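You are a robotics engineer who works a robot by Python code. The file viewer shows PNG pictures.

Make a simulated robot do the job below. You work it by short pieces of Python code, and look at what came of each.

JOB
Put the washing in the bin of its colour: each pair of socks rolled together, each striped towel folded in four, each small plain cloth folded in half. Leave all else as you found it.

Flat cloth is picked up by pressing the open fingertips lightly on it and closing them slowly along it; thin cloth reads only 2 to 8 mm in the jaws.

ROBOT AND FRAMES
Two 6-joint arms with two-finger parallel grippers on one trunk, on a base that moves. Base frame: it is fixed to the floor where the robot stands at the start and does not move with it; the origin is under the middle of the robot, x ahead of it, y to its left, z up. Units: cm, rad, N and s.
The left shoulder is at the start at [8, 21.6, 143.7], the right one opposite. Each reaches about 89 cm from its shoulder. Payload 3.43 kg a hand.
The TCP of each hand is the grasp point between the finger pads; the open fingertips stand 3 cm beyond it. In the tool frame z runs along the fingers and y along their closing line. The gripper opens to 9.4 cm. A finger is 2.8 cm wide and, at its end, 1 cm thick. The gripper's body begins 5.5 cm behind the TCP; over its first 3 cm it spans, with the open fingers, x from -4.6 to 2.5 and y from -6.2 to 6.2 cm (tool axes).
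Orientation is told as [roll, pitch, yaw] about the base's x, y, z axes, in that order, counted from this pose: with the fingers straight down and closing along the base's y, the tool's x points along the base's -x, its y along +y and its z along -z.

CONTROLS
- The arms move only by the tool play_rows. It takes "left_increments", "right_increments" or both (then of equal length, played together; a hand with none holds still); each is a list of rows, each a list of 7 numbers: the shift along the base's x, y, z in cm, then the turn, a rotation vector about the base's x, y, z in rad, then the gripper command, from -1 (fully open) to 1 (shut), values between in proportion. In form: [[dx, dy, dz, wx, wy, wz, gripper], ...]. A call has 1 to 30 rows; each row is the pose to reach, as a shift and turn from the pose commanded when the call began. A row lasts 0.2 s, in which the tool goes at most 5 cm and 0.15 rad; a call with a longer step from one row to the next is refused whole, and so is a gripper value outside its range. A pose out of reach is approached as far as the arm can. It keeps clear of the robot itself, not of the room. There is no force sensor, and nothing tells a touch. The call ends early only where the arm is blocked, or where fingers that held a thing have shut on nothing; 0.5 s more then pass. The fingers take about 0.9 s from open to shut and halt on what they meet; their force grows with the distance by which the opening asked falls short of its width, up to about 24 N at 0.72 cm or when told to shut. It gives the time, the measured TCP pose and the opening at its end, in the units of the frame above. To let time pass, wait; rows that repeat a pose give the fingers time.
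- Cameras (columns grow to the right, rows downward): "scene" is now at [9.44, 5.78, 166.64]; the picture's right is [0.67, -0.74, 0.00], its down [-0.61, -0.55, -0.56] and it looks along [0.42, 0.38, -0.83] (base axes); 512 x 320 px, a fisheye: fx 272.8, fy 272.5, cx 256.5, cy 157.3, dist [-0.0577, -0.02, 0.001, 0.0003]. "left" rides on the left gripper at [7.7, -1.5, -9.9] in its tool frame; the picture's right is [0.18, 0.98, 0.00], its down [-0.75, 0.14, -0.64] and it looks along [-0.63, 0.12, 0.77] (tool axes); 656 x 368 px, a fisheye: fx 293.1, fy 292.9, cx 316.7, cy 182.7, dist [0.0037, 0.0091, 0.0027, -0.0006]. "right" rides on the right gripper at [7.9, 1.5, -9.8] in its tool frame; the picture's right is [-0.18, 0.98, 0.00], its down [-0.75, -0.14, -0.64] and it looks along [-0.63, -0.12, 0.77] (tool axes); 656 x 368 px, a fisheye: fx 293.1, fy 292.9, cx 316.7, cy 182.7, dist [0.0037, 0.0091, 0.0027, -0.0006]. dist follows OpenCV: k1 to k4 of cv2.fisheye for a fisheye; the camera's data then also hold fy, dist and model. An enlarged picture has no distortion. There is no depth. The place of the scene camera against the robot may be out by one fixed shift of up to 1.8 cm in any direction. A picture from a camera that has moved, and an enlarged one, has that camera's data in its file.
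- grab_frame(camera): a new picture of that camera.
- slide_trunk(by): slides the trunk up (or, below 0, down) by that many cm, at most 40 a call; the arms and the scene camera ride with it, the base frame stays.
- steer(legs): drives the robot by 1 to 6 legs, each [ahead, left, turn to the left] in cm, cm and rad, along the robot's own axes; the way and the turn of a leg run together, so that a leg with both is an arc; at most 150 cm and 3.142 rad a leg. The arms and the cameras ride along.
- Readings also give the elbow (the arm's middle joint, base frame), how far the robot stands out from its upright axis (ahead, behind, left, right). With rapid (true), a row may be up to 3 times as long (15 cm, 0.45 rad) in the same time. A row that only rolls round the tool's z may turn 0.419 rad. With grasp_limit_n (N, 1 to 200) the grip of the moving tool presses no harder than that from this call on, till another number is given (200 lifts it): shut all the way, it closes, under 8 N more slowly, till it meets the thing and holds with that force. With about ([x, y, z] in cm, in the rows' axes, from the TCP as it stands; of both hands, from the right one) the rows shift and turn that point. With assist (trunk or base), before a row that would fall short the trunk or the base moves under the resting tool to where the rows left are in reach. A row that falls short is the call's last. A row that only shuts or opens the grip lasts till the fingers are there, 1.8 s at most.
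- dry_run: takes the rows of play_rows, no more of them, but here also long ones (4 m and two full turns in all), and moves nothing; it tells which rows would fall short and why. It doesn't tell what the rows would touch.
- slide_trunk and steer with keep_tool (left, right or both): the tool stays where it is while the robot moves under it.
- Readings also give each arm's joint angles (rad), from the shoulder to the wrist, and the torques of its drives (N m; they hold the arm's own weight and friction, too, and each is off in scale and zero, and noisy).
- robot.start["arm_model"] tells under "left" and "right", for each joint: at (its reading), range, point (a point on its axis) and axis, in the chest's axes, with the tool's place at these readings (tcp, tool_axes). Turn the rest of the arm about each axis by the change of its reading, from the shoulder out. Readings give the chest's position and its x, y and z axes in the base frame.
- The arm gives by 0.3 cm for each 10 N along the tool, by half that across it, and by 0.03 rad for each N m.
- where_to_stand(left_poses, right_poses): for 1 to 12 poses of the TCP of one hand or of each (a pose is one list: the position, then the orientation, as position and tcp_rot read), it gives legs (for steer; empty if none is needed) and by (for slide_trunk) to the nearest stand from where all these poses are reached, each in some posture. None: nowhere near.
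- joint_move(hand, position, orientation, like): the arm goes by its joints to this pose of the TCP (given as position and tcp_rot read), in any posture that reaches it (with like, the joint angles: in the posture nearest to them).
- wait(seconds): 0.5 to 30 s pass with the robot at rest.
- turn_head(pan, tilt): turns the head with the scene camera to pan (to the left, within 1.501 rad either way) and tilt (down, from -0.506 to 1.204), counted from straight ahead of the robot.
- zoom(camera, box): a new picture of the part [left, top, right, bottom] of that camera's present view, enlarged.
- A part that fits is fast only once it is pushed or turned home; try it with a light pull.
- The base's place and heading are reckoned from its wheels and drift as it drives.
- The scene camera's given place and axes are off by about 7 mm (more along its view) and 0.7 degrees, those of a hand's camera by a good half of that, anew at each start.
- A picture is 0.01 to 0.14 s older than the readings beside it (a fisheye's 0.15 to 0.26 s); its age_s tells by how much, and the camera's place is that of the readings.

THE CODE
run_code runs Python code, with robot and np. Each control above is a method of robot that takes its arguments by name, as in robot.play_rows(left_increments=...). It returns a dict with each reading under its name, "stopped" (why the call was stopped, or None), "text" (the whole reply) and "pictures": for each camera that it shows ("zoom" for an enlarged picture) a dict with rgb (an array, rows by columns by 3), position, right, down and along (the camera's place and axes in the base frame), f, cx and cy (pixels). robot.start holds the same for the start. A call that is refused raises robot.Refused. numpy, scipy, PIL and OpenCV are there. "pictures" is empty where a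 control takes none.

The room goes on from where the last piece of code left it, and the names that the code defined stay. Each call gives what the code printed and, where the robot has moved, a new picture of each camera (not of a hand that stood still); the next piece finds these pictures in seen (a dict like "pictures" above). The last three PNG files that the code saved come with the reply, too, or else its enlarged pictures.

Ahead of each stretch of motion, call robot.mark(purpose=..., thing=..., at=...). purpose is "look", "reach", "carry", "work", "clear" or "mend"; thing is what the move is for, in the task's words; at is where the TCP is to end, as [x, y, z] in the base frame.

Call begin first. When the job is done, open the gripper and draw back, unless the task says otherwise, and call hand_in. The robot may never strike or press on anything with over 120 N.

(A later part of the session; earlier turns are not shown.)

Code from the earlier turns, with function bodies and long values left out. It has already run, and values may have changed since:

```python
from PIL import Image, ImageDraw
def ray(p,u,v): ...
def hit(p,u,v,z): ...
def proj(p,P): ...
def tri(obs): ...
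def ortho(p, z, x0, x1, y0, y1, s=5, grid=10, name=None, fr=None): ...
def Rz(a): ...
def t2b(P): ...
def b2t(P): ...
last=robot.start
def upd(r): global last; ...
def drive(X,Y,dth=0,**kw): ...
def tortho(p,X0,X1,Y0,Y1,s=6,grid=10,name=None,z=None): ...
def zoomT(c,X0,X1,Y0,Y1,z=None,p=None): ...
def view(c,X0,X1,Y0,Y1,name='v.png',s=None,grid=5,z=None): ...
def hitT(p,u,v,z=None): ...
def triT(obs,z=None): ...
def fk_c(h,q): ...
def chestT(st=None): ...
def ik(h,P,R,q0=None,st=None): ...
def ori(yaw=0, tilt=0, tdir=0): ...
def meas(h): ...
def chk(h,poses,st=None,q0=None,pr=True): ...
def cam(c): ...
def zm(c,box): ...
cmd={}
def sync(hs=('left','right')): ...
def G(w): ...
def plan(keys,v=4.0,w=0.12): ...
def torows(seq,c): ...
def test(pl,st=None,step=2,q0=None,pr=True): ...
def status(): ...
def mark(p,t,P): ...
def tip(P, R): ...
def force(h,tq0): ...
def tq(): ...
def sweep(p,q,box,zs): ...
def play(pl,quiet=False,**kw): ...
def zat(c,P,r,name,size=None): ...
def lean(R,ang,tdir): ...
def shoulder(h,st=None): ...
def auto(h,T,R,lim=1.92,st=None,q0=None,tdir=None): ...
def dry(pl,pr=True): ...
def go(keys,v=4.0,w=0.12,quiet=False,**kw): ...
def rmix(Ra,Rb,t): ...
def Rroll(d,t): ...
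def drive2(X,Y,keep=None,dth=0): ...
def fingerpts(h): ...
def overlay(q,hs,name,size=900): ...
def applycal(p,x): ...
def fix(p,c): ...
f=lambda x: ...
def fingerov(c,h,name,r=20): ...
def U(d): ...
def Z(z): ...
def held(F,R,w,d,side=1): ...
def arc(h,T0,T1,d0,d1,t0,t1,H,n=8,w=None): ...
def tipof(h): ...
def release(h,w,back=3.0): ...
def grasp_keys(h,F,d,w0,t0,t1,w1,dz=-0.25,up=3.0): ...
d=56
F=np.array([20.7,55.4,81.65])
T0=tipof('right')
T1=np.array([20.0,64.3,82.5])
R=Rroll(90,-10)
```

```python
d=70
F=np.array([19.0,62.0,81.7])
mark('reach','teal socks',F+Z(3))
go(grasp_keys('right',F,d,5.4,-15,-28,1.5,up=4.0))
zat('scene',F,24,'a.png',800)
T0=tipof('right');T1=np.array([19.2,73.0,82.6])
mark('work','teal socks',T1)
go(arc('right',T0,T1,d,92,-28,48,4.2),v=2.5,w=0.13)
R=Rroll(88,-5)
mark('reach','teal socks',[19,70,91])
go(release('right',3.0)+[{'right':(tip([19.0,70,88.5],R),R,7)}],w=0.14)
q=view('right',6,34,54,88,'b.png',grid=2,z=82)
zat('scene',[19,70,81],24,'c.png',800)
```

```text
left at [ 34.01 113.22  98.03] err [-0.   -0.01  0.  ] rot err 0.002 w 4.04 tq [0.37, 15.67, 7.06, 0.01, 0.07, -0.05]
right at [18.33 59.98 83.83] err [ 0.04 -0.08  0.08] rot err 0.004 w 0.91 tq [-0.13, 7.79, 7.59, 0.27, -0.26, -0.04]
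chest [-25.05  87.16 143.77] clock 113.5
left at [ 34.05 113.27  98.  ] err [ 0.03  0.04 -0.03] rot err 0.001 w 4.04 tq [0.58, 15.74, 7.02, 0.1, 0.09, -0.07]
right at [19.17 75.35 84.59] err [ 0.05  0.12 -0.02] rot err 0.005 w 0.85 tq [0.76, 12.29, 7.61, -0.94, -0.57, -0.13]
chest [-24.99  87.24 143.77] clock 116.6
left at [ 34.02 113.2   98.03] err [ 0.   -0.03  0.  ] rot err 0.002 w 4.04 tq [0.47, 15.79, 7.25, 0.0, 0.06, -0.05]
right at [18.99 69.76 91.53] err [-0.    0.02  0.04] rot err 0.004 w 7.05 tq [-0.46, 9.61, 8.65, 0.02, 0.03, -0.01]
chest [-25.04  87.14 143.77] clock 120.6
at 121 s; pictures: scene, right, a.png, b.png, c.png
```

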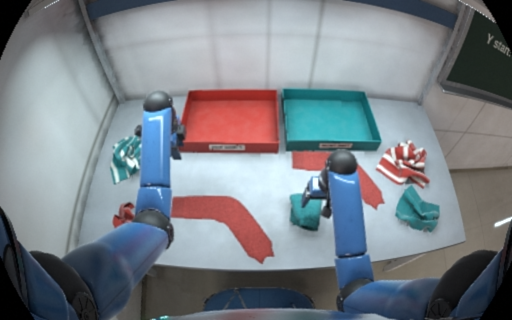

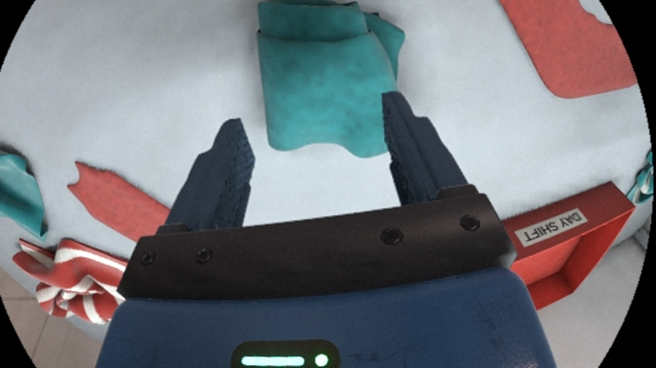

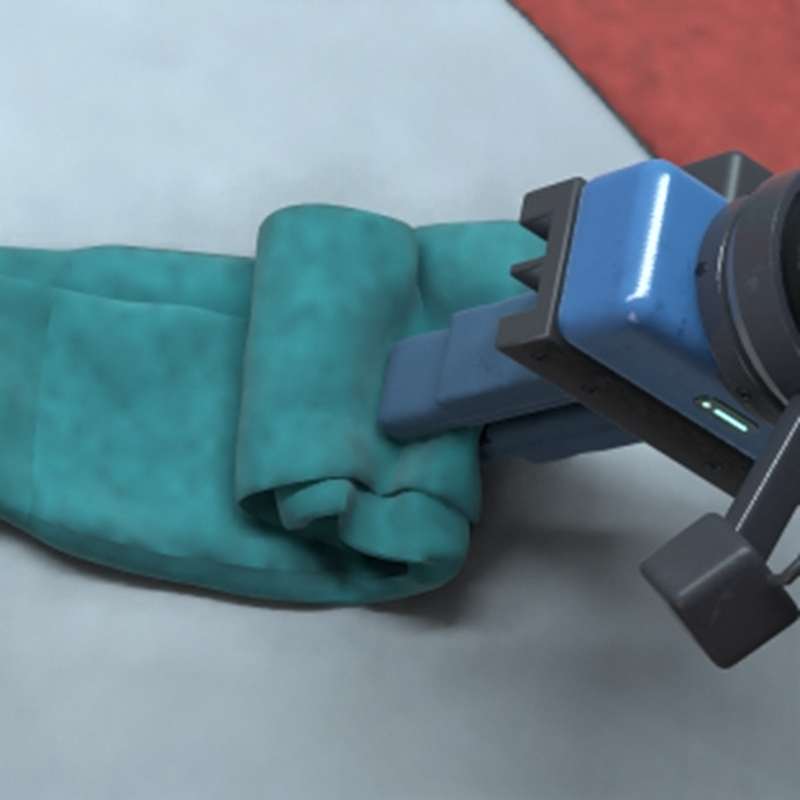

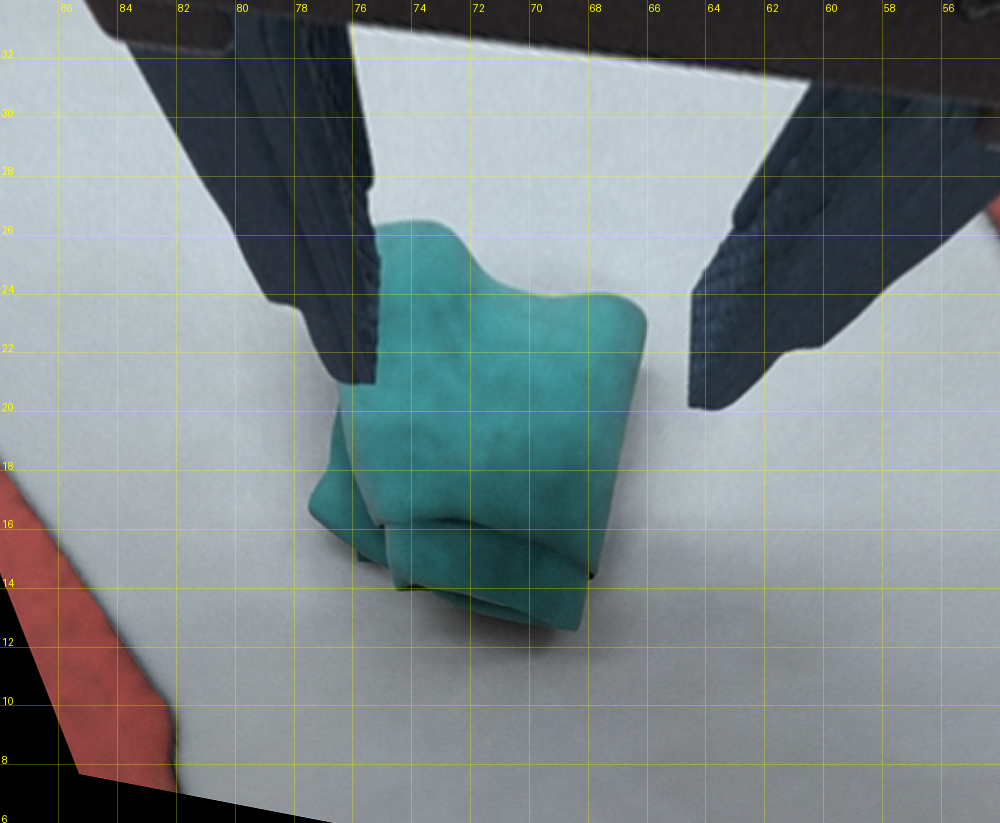

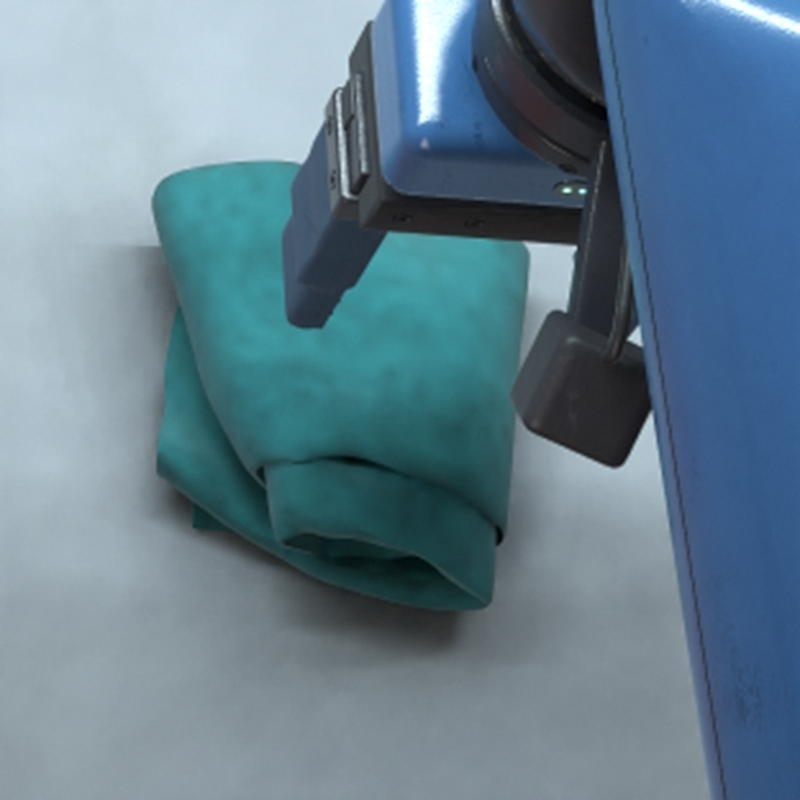

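```python
RG=ori(-2,12,180)
C=np.array([18.3,71.6,80.55])
mark('reach','teal socks',C+Z(3))
go([{'right':(tip(C+Z(5),RG),RG,9.4),'n':3},{'right':(tip(C,RG),RG,9.4),'n':4},{'right':(tip(C-Z(0.15),RG),RG,2.6),'n':8},{'n':2}])
zat('scene',C,24,'a.png',800)
mark('carry','teal socks',[52,45,86])
go([{'right':(tip(C+[1.5,0,13],RG),RG),'n':5}])
zat('scene',C+Z(12),28,'b.png',800)
Image.fromarray(zm('right',[120,0,480,240])['rgb']).save('c.png')
```

```text
left at [ 33.99 113.22  98.05] err [-0.02 -0.01  0.02] rot err 0.002 w 4.04 tq [0.43, 15.92, 7.39, 0.01, 0.05, -0.06]
right at [17.76 71.72 83.62] err [0.08 0.12 0.29] rot err 0.006 w 2.82 tq [0.07, 4.82, 6.36, -0.11, 0.02, -0.02]
chest [-25.08  87.16 143.77] clock 127.0
left at [ 34.03 113.23  98.03] err [ 0.01 -0.    0.  ] rot err 0.002 w 4.04 tq [0.47, 15.61, 7.31, 0.01, 0.05, -0.04]
right at [19.23 71.66 96.56] err [0.06 0.06 0.08] rot err 0.002 w 2.77 tq [0.04, 8.32, 8.74, -0.22, 0.38, -0.02]
chest [-25.02  87.16 143.76] clock 128.7
at 129 s; pictures: scene, right, a.png, b.png, c.png
```

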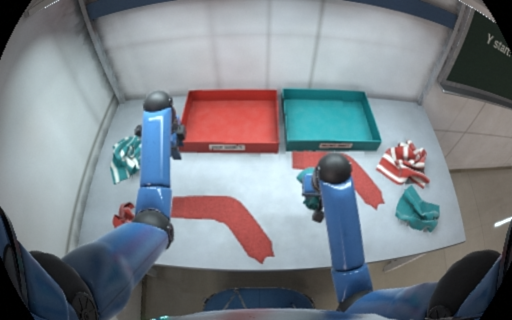

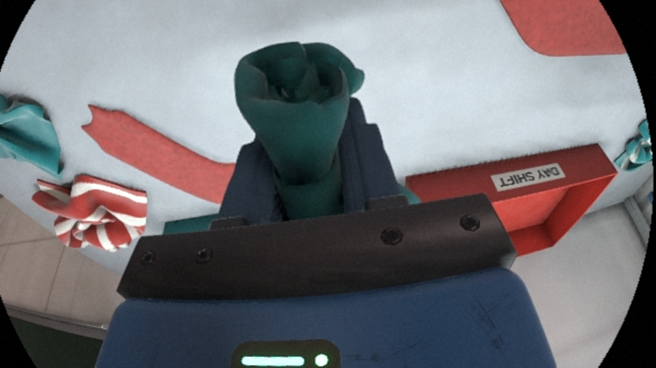

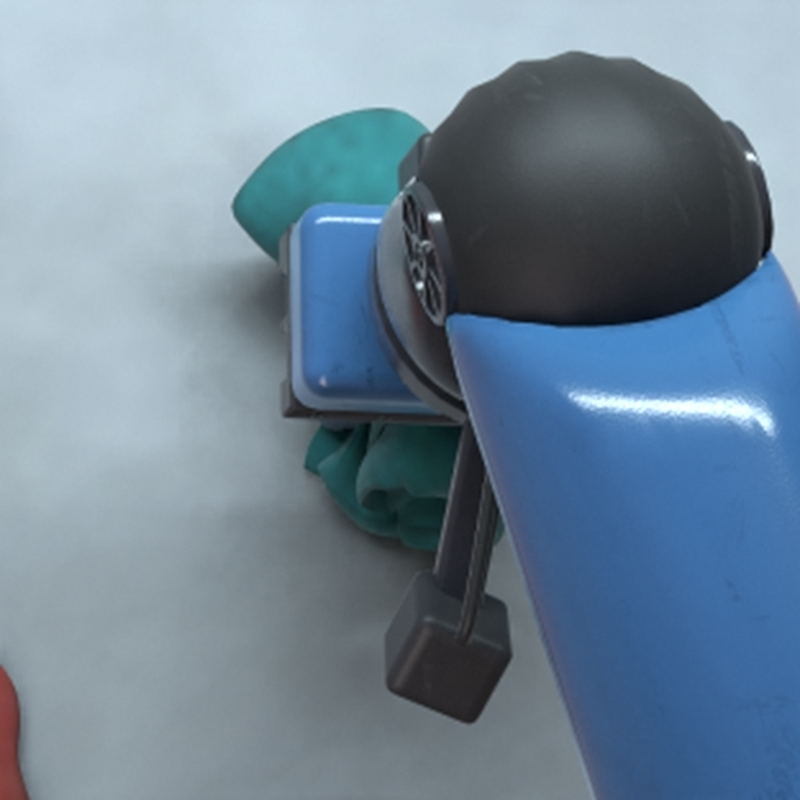

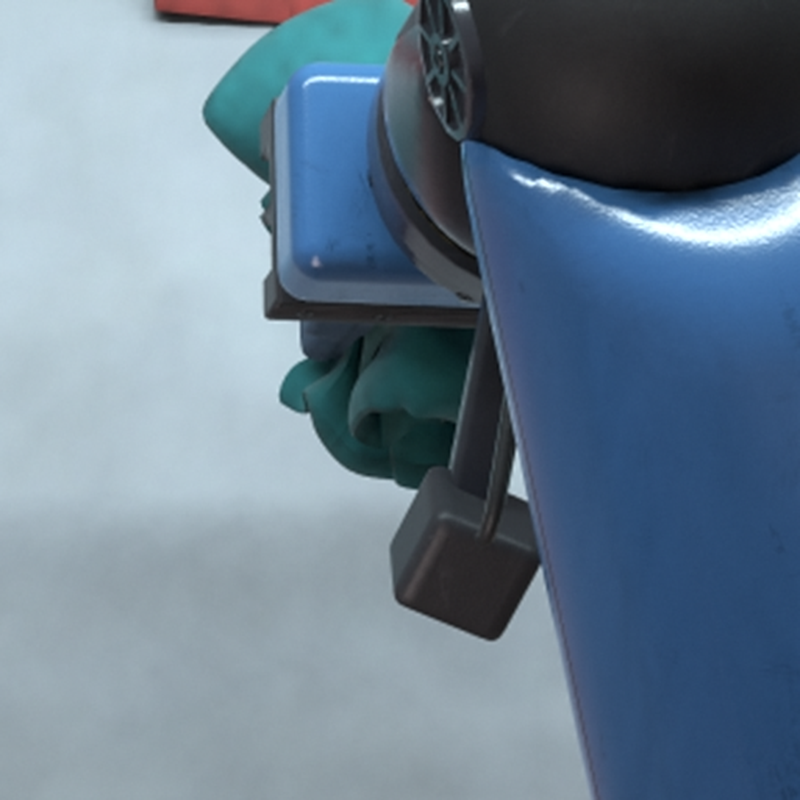

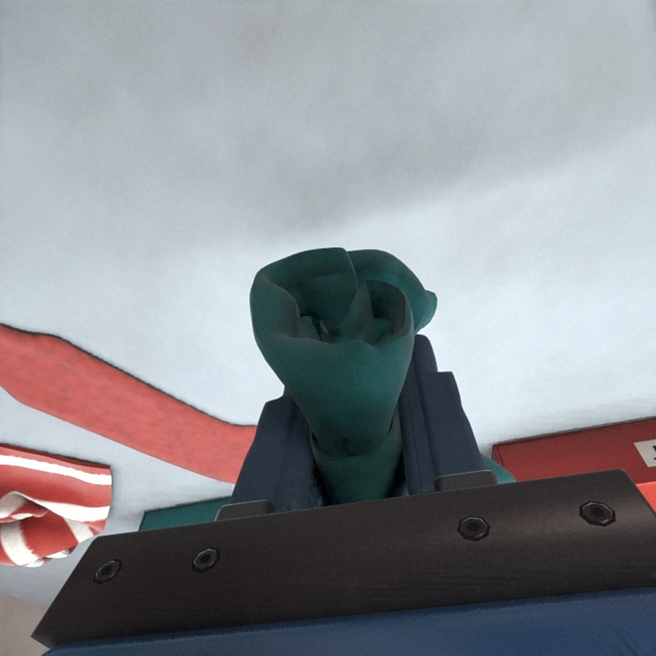

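```python
drive(-21,57)
upd(robot.slide_trunk(by=-4));upd(robot.wait(seconds=0.5));sync();status()
q=view('scene',15,82,5,85,'a.png',grid=5)
```

```text
left at [38.31 81.79 94.05] err [0. 0. 0.] rot err 0.000 w 4.04 tq [0.4, 15.54, 7.14, -0.01, 0.07, -0.05]
right at [22.95 40.5  92.5 ] err [0. 0. 0.] rot err 0.000 w 2.77 tq [0.18, 8.13, 9.26, -0.14, 0.26, -0.06]
chest [-21.1   56.55 139.73] clock 141.6
at 142 s; pictures: scene, right, left, a.png
```

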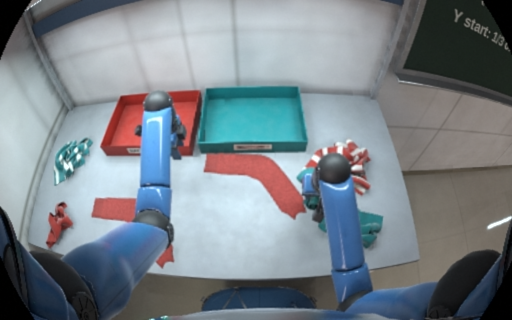

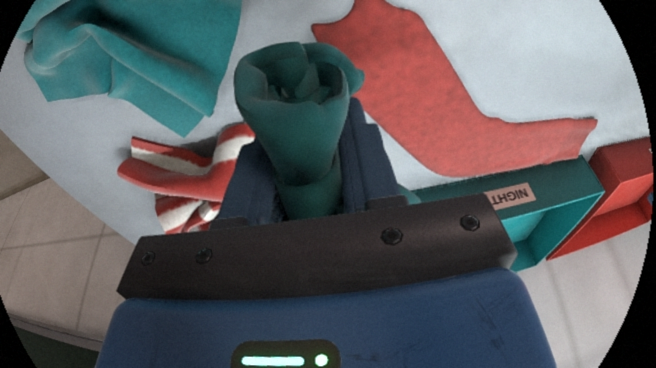

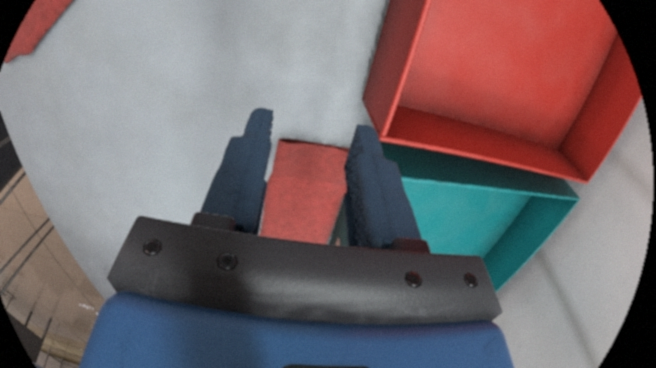

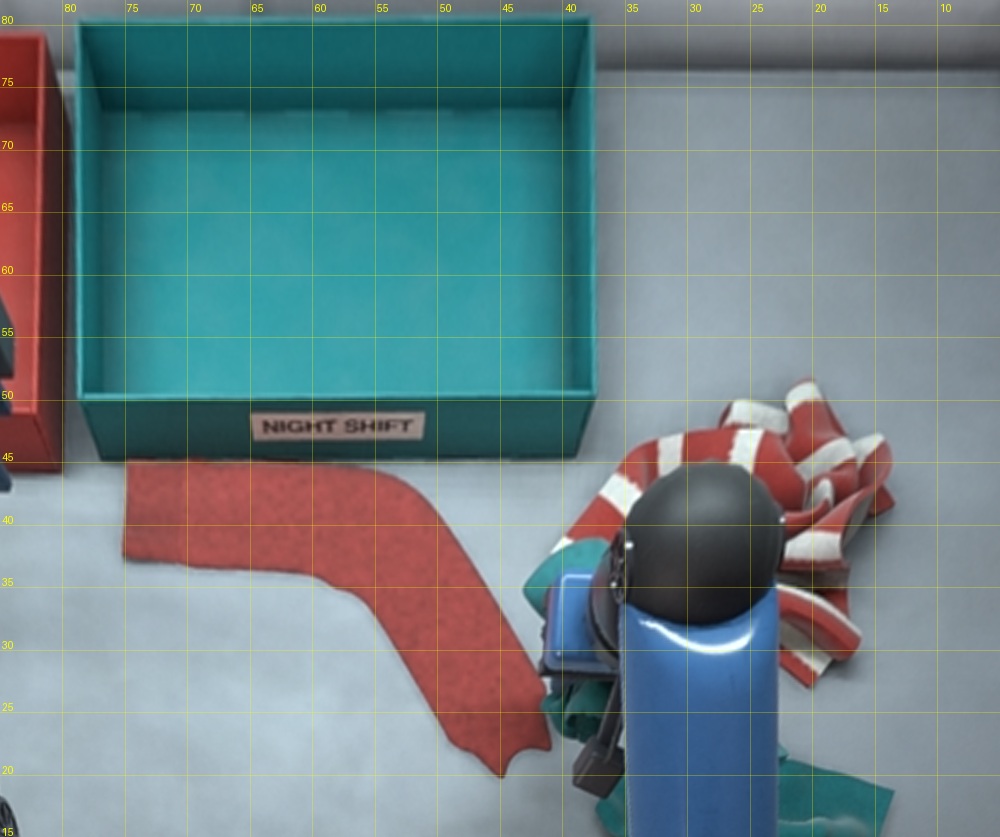

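```python
RB=lean(ori(0,24,180),12,90);C=np.array([52.8,46.0,82.0])
mark('carry','teal socks',C+Z(3))
RW=ori(-90)
go([{'right':(tip([32,43,93],RG),ori(0,16,180)),'left':(tip([40,79,92],RW),)},
    {'right':(tip([50,45.5,92],RB),RB),'left':(tip([45.4,72.8,90],RW),RW,4)},
    {'right':(tip(C,RB),RB),'n':5}],v=3.5)
Image.fromarray(zm('right',[120,0,480,240])['rgb']).save('c.png')
mark('clear','teal socks',[45,46,97])
go([{'right':(tip(C+[0,0.7,0],RB),RB,7.8),'n':6},{'n':1},{'right':(tip(C+[-2.5,1.8,9],RB),RB),'n':4},{'right':(tip([38,48,92],RG),ori(-20,10,180),6.5)}],v=3.5)
q=view('scene',40,82,34,82,'a.png',grid=5,z=81)
zat('scene',[52,46,82],18,'b.png',800)
```

```text
right hand would fall short: row 13 (row 13: the arm is stretched; short by 1.5 cm and 0.0 rad; the last pose is in reach with the trunk moved by -15.0 cm; with assist the robot looks for a place from which the rows are in reach)
left 13 rows; short: [] 
   min [-0.07  0.46  0.93 -0.   -1.83 -1.64] max [ 0.07  0.71  1.43  0.   -1.65 -1.48]
right 13 rows; short: [(12, 0.8)] 
   min [-0.29  0.04  0.22 -0.41 -1.79  0.19] max [-0.2   0.91  1.99 -0.05 -0.79  0.46]
Traceback (most recent call last):
  File "code55", line 5, in <module>
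    go([{'right':(tip([32,43,93],RG),ori(0,16,180)),'left':(tip([40,79,92],RW),)},
    ~~^^^^^^^^^^^^^^^^^^^^^^^^^^^^^^^^^^^^^^^^^^^^^^^^^^^^^^^^^^^^^^^^^^^^^^^^^^^^
  File "code35", line 6, in go
    print(r['text']);test(pl);raise Exception('not played')
                              ^^^^^^^^^^^^^^^^^^^^^^^^^^^^^
Exception: not played
at 142 s; pictures: scene
```

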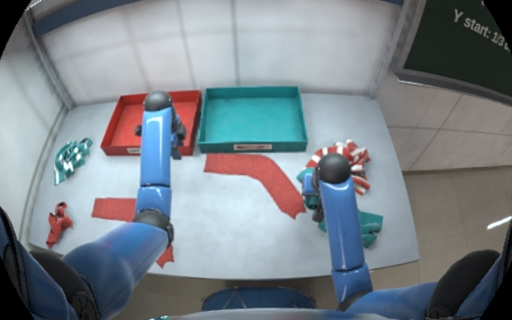

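```python
upd(robot.slide_trunk(by=-4,keep_tool='both'));sync();status()
PL,RL=auto('left',[45.4,72.8,90],RW);print(RL[:,2])
go([{'right':auto('right',[33,43,93],ori(0,18,180)),'left':auto('left',[40,79,91.5],RW)},
    {'right':(tip([50,45.5,92],RB),RB),'left':(PL,RL,4)},
    {'right':(tip(C,RB),RB),'n':5}],v=3.5)
Image.fromarray(zm('right',[120,0,480,240])['rgb']).save('c.png')
mark('clear','teal socks',[45,46,97])
go([{'right':(tip(C+[0,0.7,0],RB),RB,7.8),'n':6},{'n':1},{'right':(tip(C+[-2.5,1.8,9],RB),RB),'n':4},{'right':auto('right',[36,49,91],ori(-20,10,180))+(6.5,)}],v=3.5)
q=view('scene',40,82,34,82,'a.png',grid=5,z=81)
zat('scene',[52,46,82],18,'b.png',800)
```

```text
left at [38.32 81.79 94.08] err [0. 0. 0.] rot err 0.000 w 4.04 tq [0.45, 15.57, 6.82, 0.02, 0.15, -0.04]
right at [22.99 40.5  92.55] err [0. 0. 0.] rot err 0.000 w 2.77 tq [0.19, 8.15, 8.4, -0.15, 0.39, -0.04]
chest [-21.1   56.55 135.78] clock 142.9
[ 0.  0. -1.]
left at [45.46 72.73 92.79] err [ 0.06 -0.07 -0.21] rot err 0.003 w 4.04 tq [0.25, 19.84, 7.25, 0.01, 0.04, -0.02]
right at [51.56 46.54 84.62] err [-0.02 -0.03 -0.06] rot err 0.005 w 2.73 tq [0.1, 21.2, 9.17, -0.54, 0.33, -0.08]
chest [-21.09  56.56 135.79] clock 146.6
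left at [45.41 72.7  92.87] err [ 0.01 -0.1  -0.13] rot err 0.004 w 4.04 tq [0.45, 19.13, 7.47, -0.04, 0.04, -0.04]
right at [35.28 48.98 93.91] err [-0.2  -0.02 -0.04] rot err 0.003 w 6.51 tq [0.1, 16.32, 9.26, -0.21, 0.13, -0.09]
chest [-21.19  56.51 135.79] clock 150.7
at 151 s; pictures: scene, right, left, c.png, a.png, b.png
```

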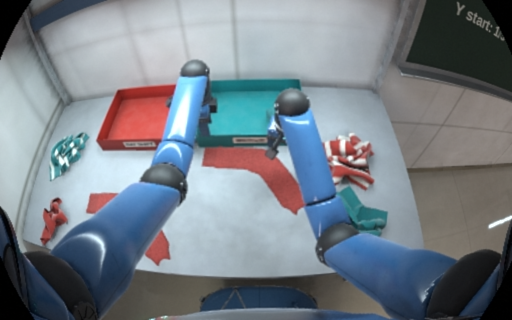

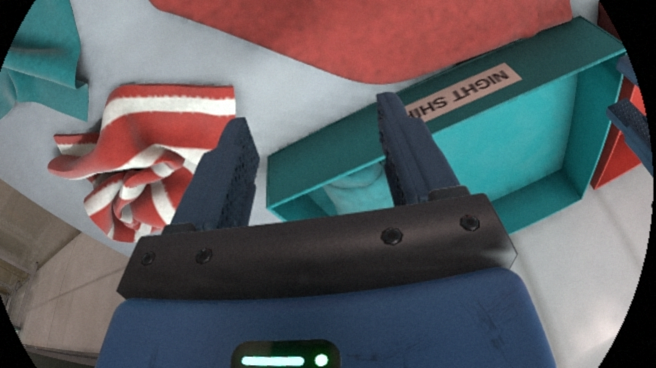

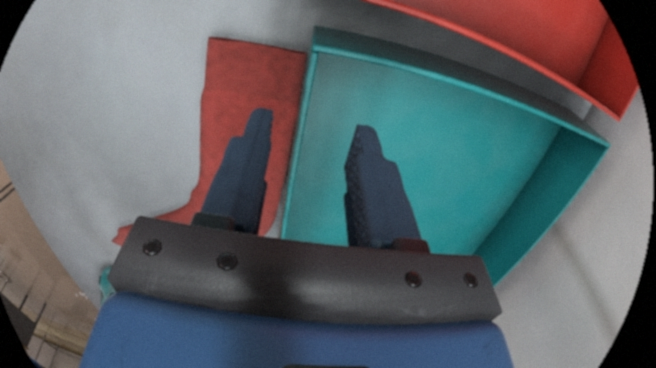

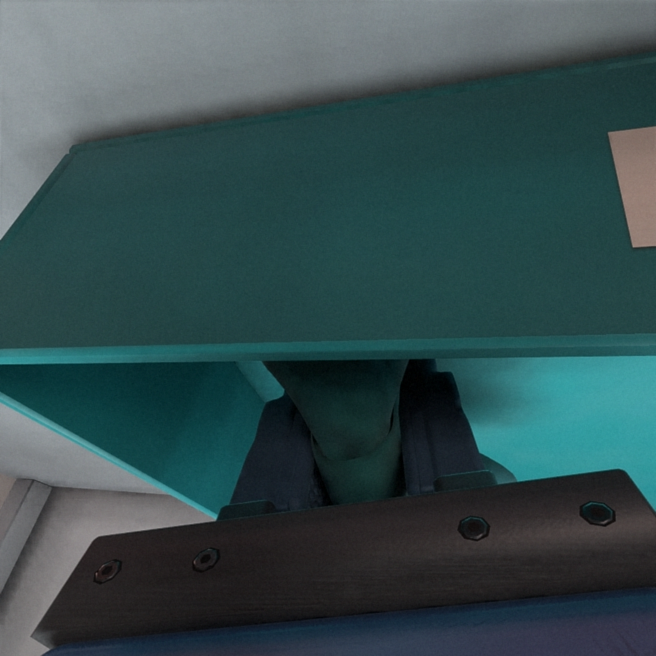

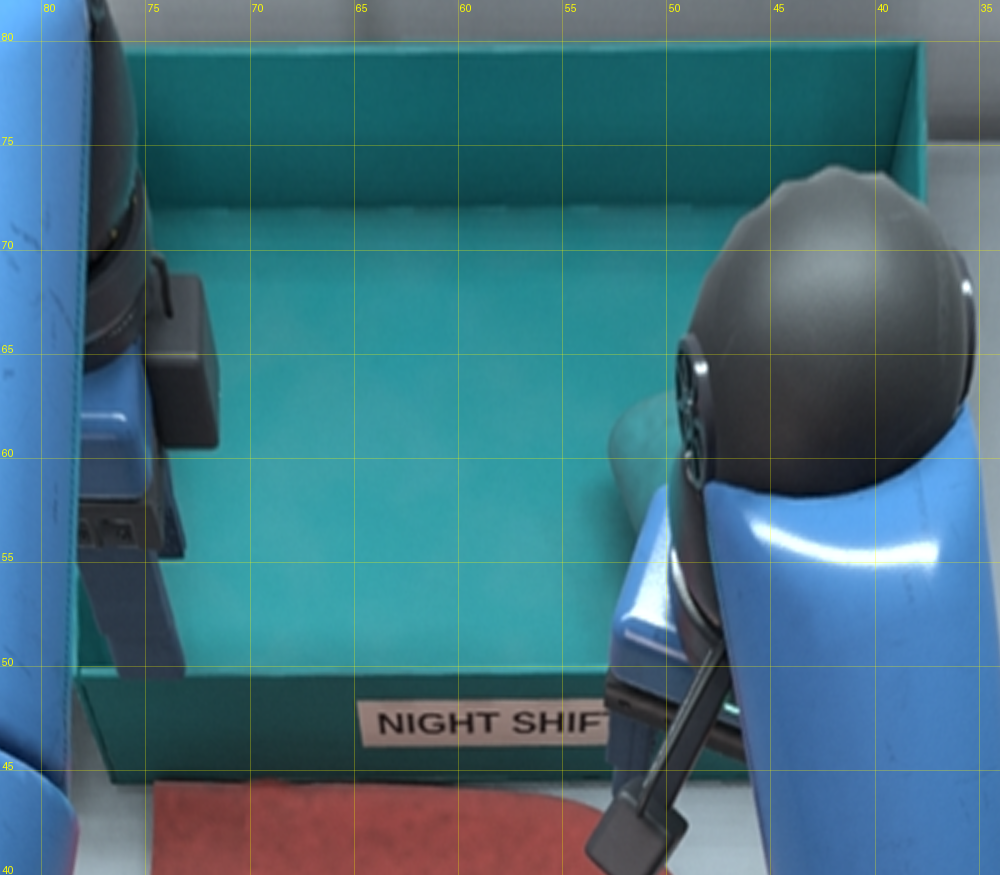

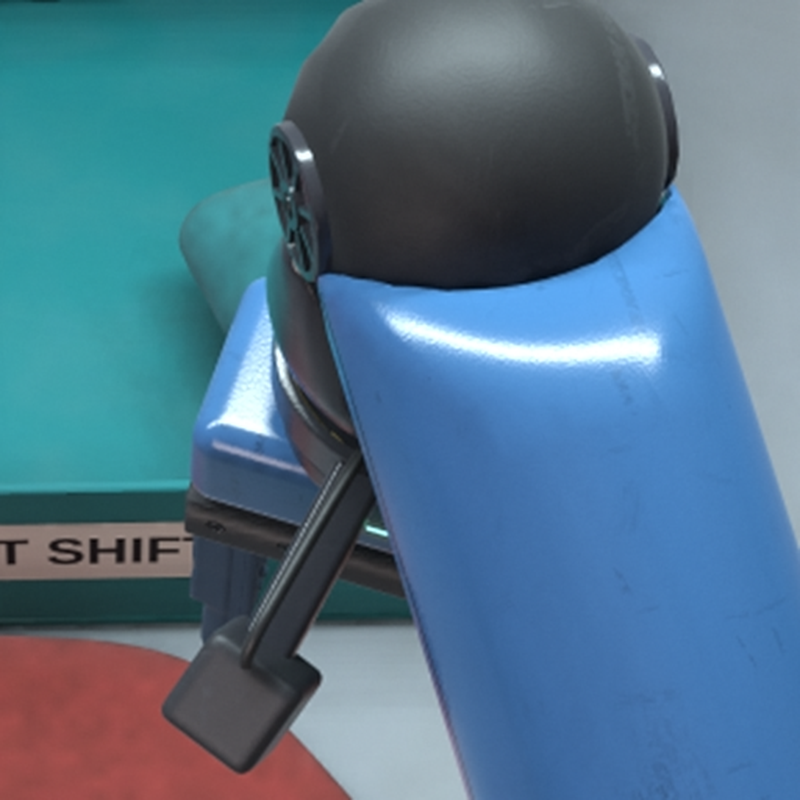

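```python
d=32;O=np.array([20.9,43.0,0]);R=Rroll(d,0);F=O+6.6*U(d)
mark('reach','red sock',F+Z(83.1))
go([{'right':(held(F+Z(84),R,4.8,d),R,4.8),'left':(tip([45.4,72.8,84],RW),RW,4)},
    {'right':(held(F+Z(80.15),R,4.8,d),R,4.8),'left':(None,None,2),'n':3},{'n':1,'left':(None,None,1.2)},
    {'right':(held(F-0.2*U(d)+Z(80.15),R,0.4,d),R,0),'left':(None,None,0),'n':6},{'n':2}],v=3.5)
zat('scene',[52,46,82],18,'b.png',800)
Image.fromarray(zm('right',[120,0,480,240])['rgb']).save('c.png')
q=view('scene',15,82,34,82,'a.png',grid=5)
```

```text
left at [45.38 72.82 86.81] err [-0.02  0.02 -0.19] rot err 0.003 w 0.85 tq [1.28, 19.97, 7.92, -0.19, -0.04, -0.02]
right at [26.12 46.29 83.25] err [-0.04  0.    0.1 ] rot err 0.005 w 0.43 tq [-0.08, 10.7, 7.79, 0.04, 0.21, -0.08]
chest [-21.13  56.55 135.78] clock 160.1
at 160 s; pictures: scene, right, left, b.png, c.png, a.png
```

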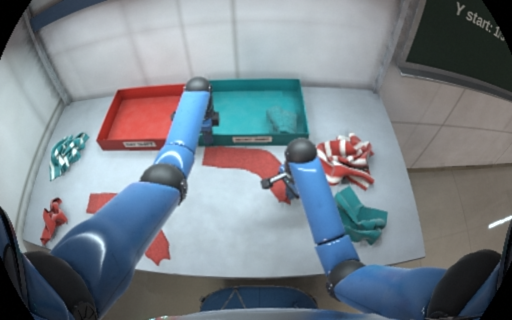

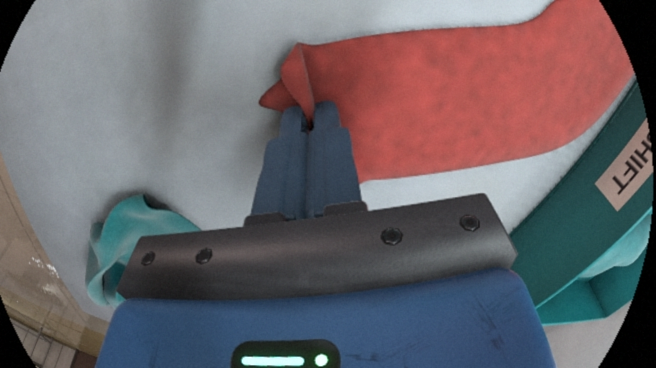

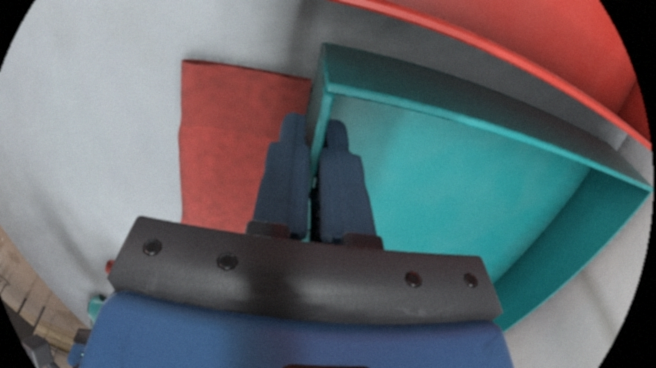

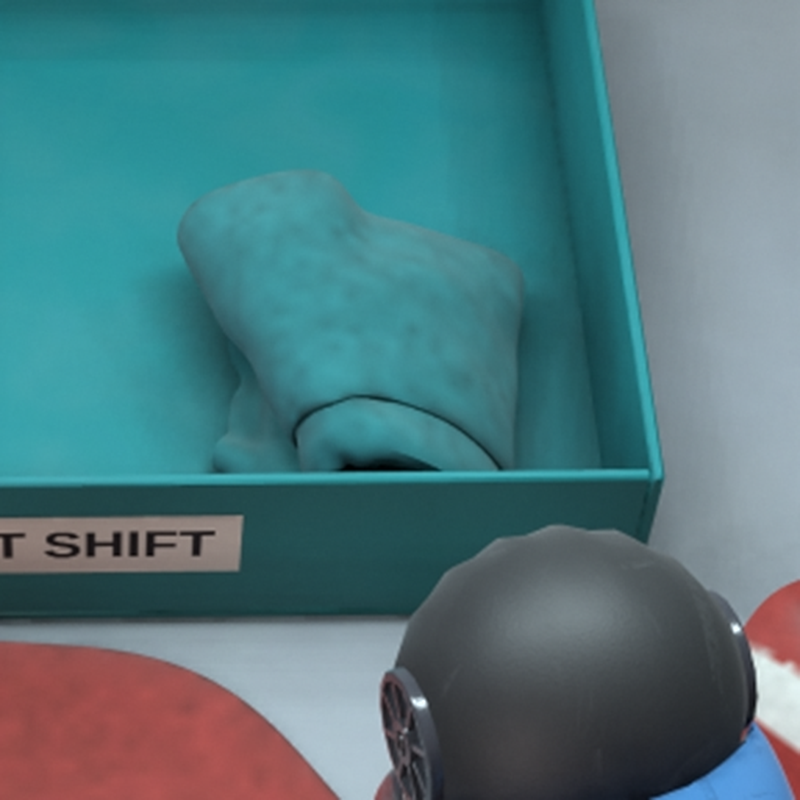

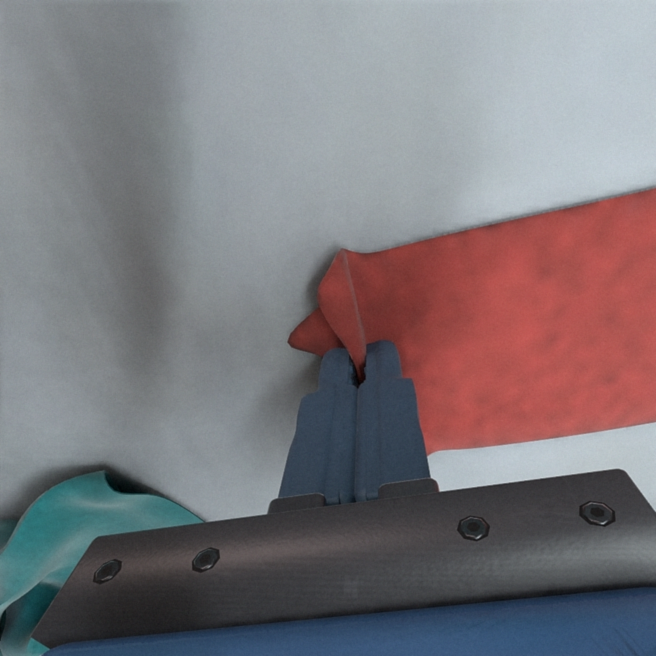

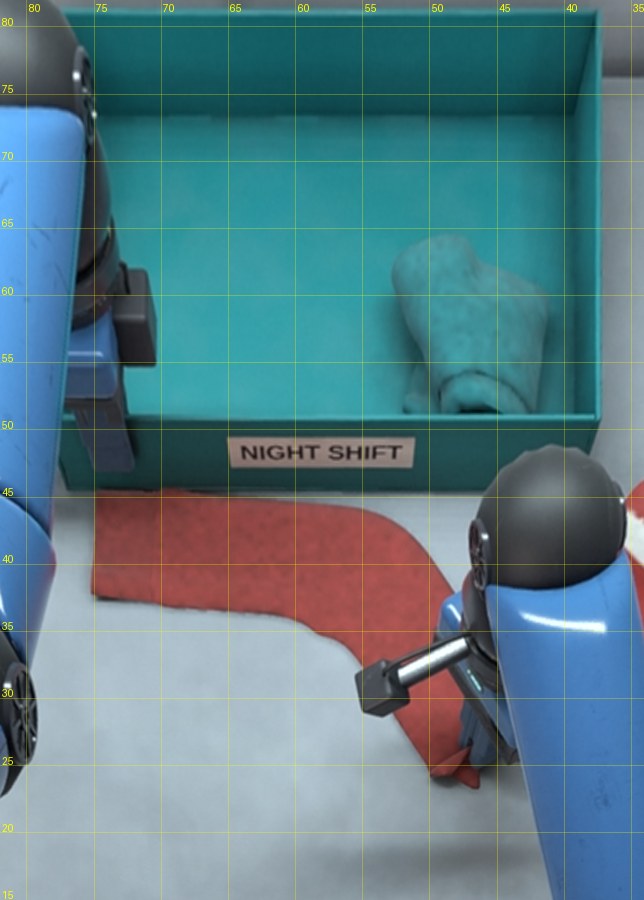

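```python
mark('carry','red sock',[17,44,91])
Sn=np.array([45.4,69,80.7]);u=np.array([-0.73,-0.65,0.21]);u/=np.linalg.norm(u)
go([{'right':(tip(Sn+29.5*u-Z(2.5),R),R),'n':3}],quiet=True);t0=tq()
for L in (35,38):
    go([{'right':(tip(Sn+L*u,R),R),'n':4}],quiet=True)
    Fo=force('right',t0['right']);print(L,Fo,last['right_grip_width'],last['right_joint torques'])
    if np.linalg.norm(Fo)<3: break
q=view('scene',10,82,34,82,'a.png',grid=5)
```

```text
right hand would fall short: row 3, 4 (row 3: joint 5 at its end (1 is at the shoulder); short by 0.6 cm and 0.0 rad; the last pose is in reach with the trunk moved by 5.0 cm; with assist the robot looks for a place from which the rows are in reach)
right 4 rows; short: [(2, 0.5), (3, 1.3)] 
   min [-0.38  0.03  1.84 -0.   -2.01  1.34] max [-0.34  0.12  2.01 -0.   -1.96  1.38]
Traceback (most recent call last):
  File "code58", line 6, in <module>
    go([{'right':(tip(Sn+L*u,R),R),'n':4}],quiet=True)
    ~~^^^^^^^^^^^^^^^^^^^^^^^^^^^^^^^^^^^^^^^^^^^^^^^^
  File "code35", line 6, in go
    print(r['text']);test(pl);raise Exception('not played')
                              ^^^^^^^^^^^^^^^^^^^^^^^^^^^^^
Exception: not played
at 161 s; pictures: scene, right
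```

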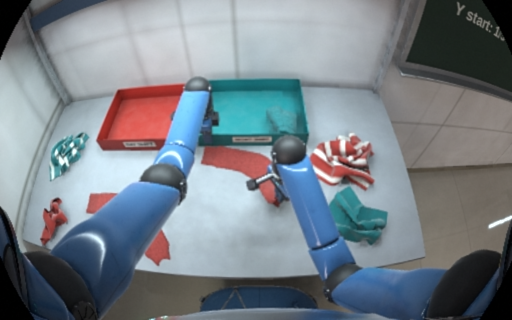

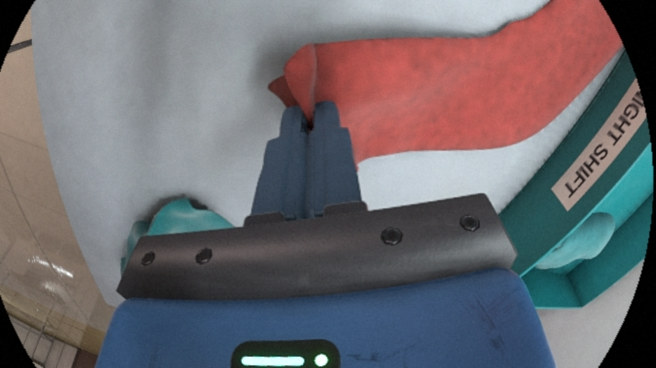

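```python
R=lean(Rroll(36,0),14,205)
def wristF(h):
    # pull estimated from the wrist drives against the hand's own weight
    return last[h+'_joint torques'][4:6]
for L in (35,38):
    go([{'right':(tip(Sn+L*u,R),R),'n':4}],quiet=True)
    Fo=force('right',t0['right']);print(L,Fo,last['right_grip_width'],last['right_joint torques'])
    if last['right_joint torques'][5]>-0.2: break
q=view('scene',10,82,34,82,'a.png',grid=5)
```

```text
35 [13.13  4.36 -2.24] 0.42 [0.18, 5.34, 0.21, 8.98, -0.51, -0.41, -0.08]
38 [17.46  7.93 -2.79] 0.39 [0.93, 3.42, 0.06, 8.63, -1.1, -1.71, -0.05]
at 164 s; pictures: scene, right, a.png
```

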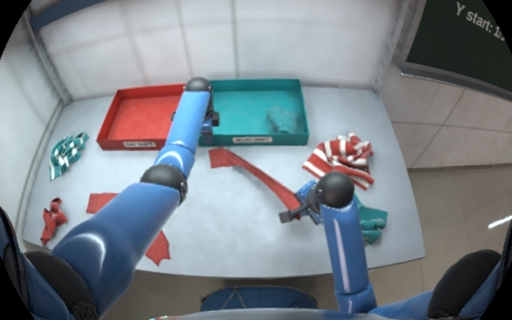

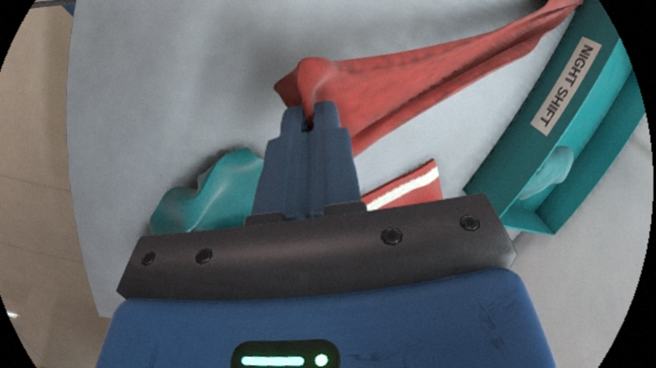

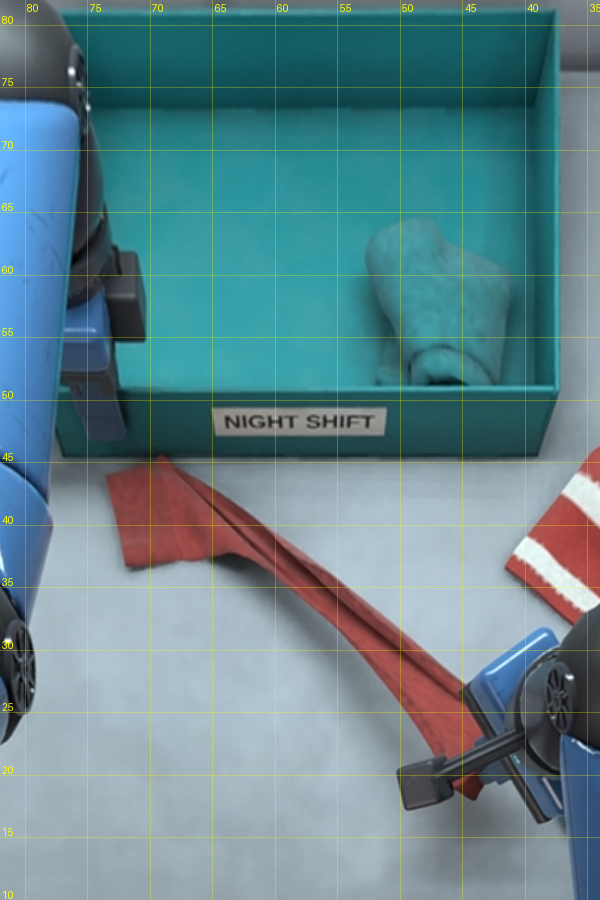

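```python
u=np.array([-0.77,-0.57,0.28]);u/=np.linalg.norm(u)
R=lean(Rroll(36,0),18,205)
for L in (41,43):
    go([{'right':(tip(Sn+L*u,R),R),'n':4}],quiet=True)
    print(L,last['right_grip_width'],last['right_joint torques'])
    if last['right_joint torques'][5]>-0.2: break
q=view('scene',0,82,24,82,'a.png',grid=5)
```

```text
41 0.44 [1.98, -1.46, 0.01, 9.11, -1.18, -3.39, 0.01]
43 0.26 [-0.23, 3.26, 0.19, 8.76, -0.15, 0.43, -0.06]
at 168 s; pictures: scene, right, a.png
```

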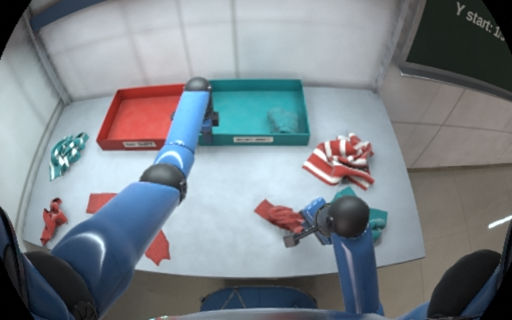

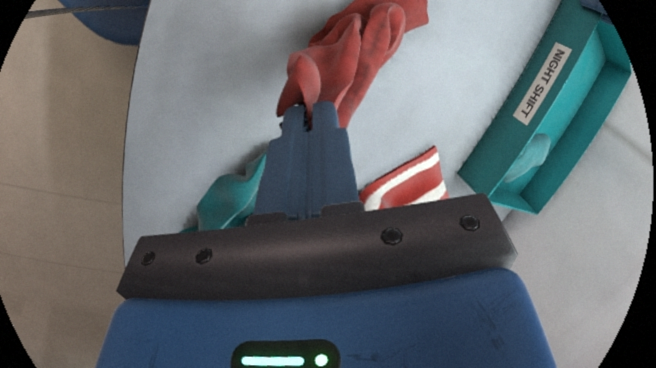

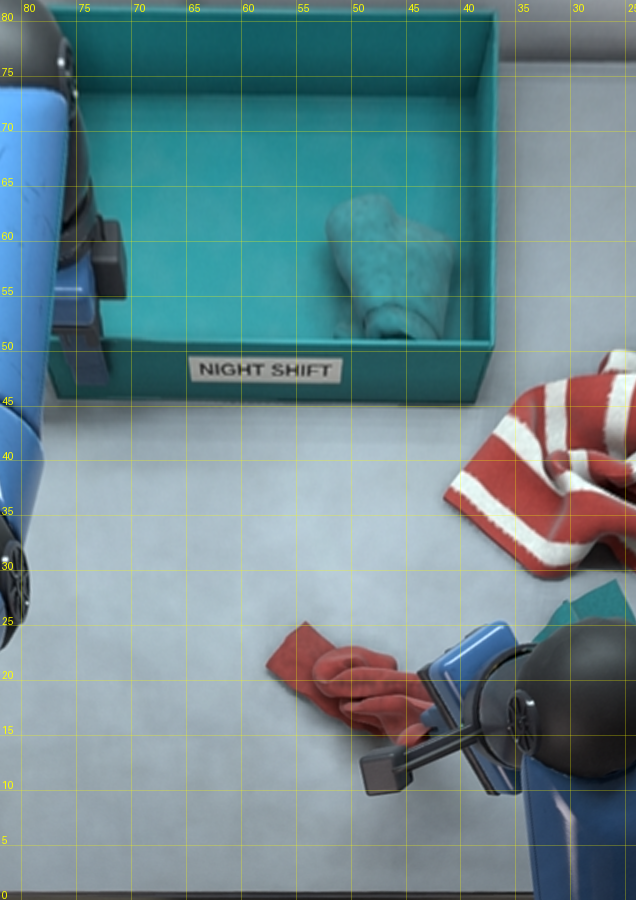

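```python
mark('carry','red sock',[21,118,117])
P0=cmd['left'][0]
RH=lean(ori(-21,33,159),15,249)
go([{'left':(P0,None,4),'right':auto('right',[16,48,98],ori(-48,20,195)),'n':4},
    {'left':(tip([44.5,73,90.5],RW),RW),'right':auto('right',[21,54,105],ori(-32,32,180)),'n':4},
    {'left':auto('left',[30,82,90],ori(-70)),'right':auto('right',[27,62,110],RH),'n':5}])
upd(robot.slide_trunk(by=8))
drive2(-24,102)
q=zm('right',[0,0,330,200]);Image.fromarray(q['rgb']).resize((1000,1000),Image.LANCZOS).save('b.png')
q=view('scene',-2,36,76,126,'a.png',grid=5,z=80.3)
```

```text
left at [29.53 81.99 92.83] err [ 0.05  0.04 -0.12] rot err 0.003 w 4.04 tq [0.03, 11.38, 6.72, -0.1, 0.1, -0.06]
right at [ 24.97  61.76 112.17] err [-0.01 -0.03 -0.03] rot err 0.005 w 0.26 tq [0.44, 12.52, 6.82, -0.33, 1.06, -0.07]
chest [-21.06  56.5  135.79] clock 171.6
left at [ 27.18 126.45 100.82] err [0. 0. 0.] rot err 0.000 w 4.04 tq [0.37, 11.08, 6.98, -0.03, 0.22, -0.05]
right at [ 22.63 106.32 120.19] err [0. 0. 0.] rot err 0.000 w 0.26 tq [0.23, 13.04, 6.83, -0.41, 1.03, -0.05]
chest [-23.39 100.98 143.74] clock 177.4
at 179 s; pictures: scene, right, left, b.png, a.png
```

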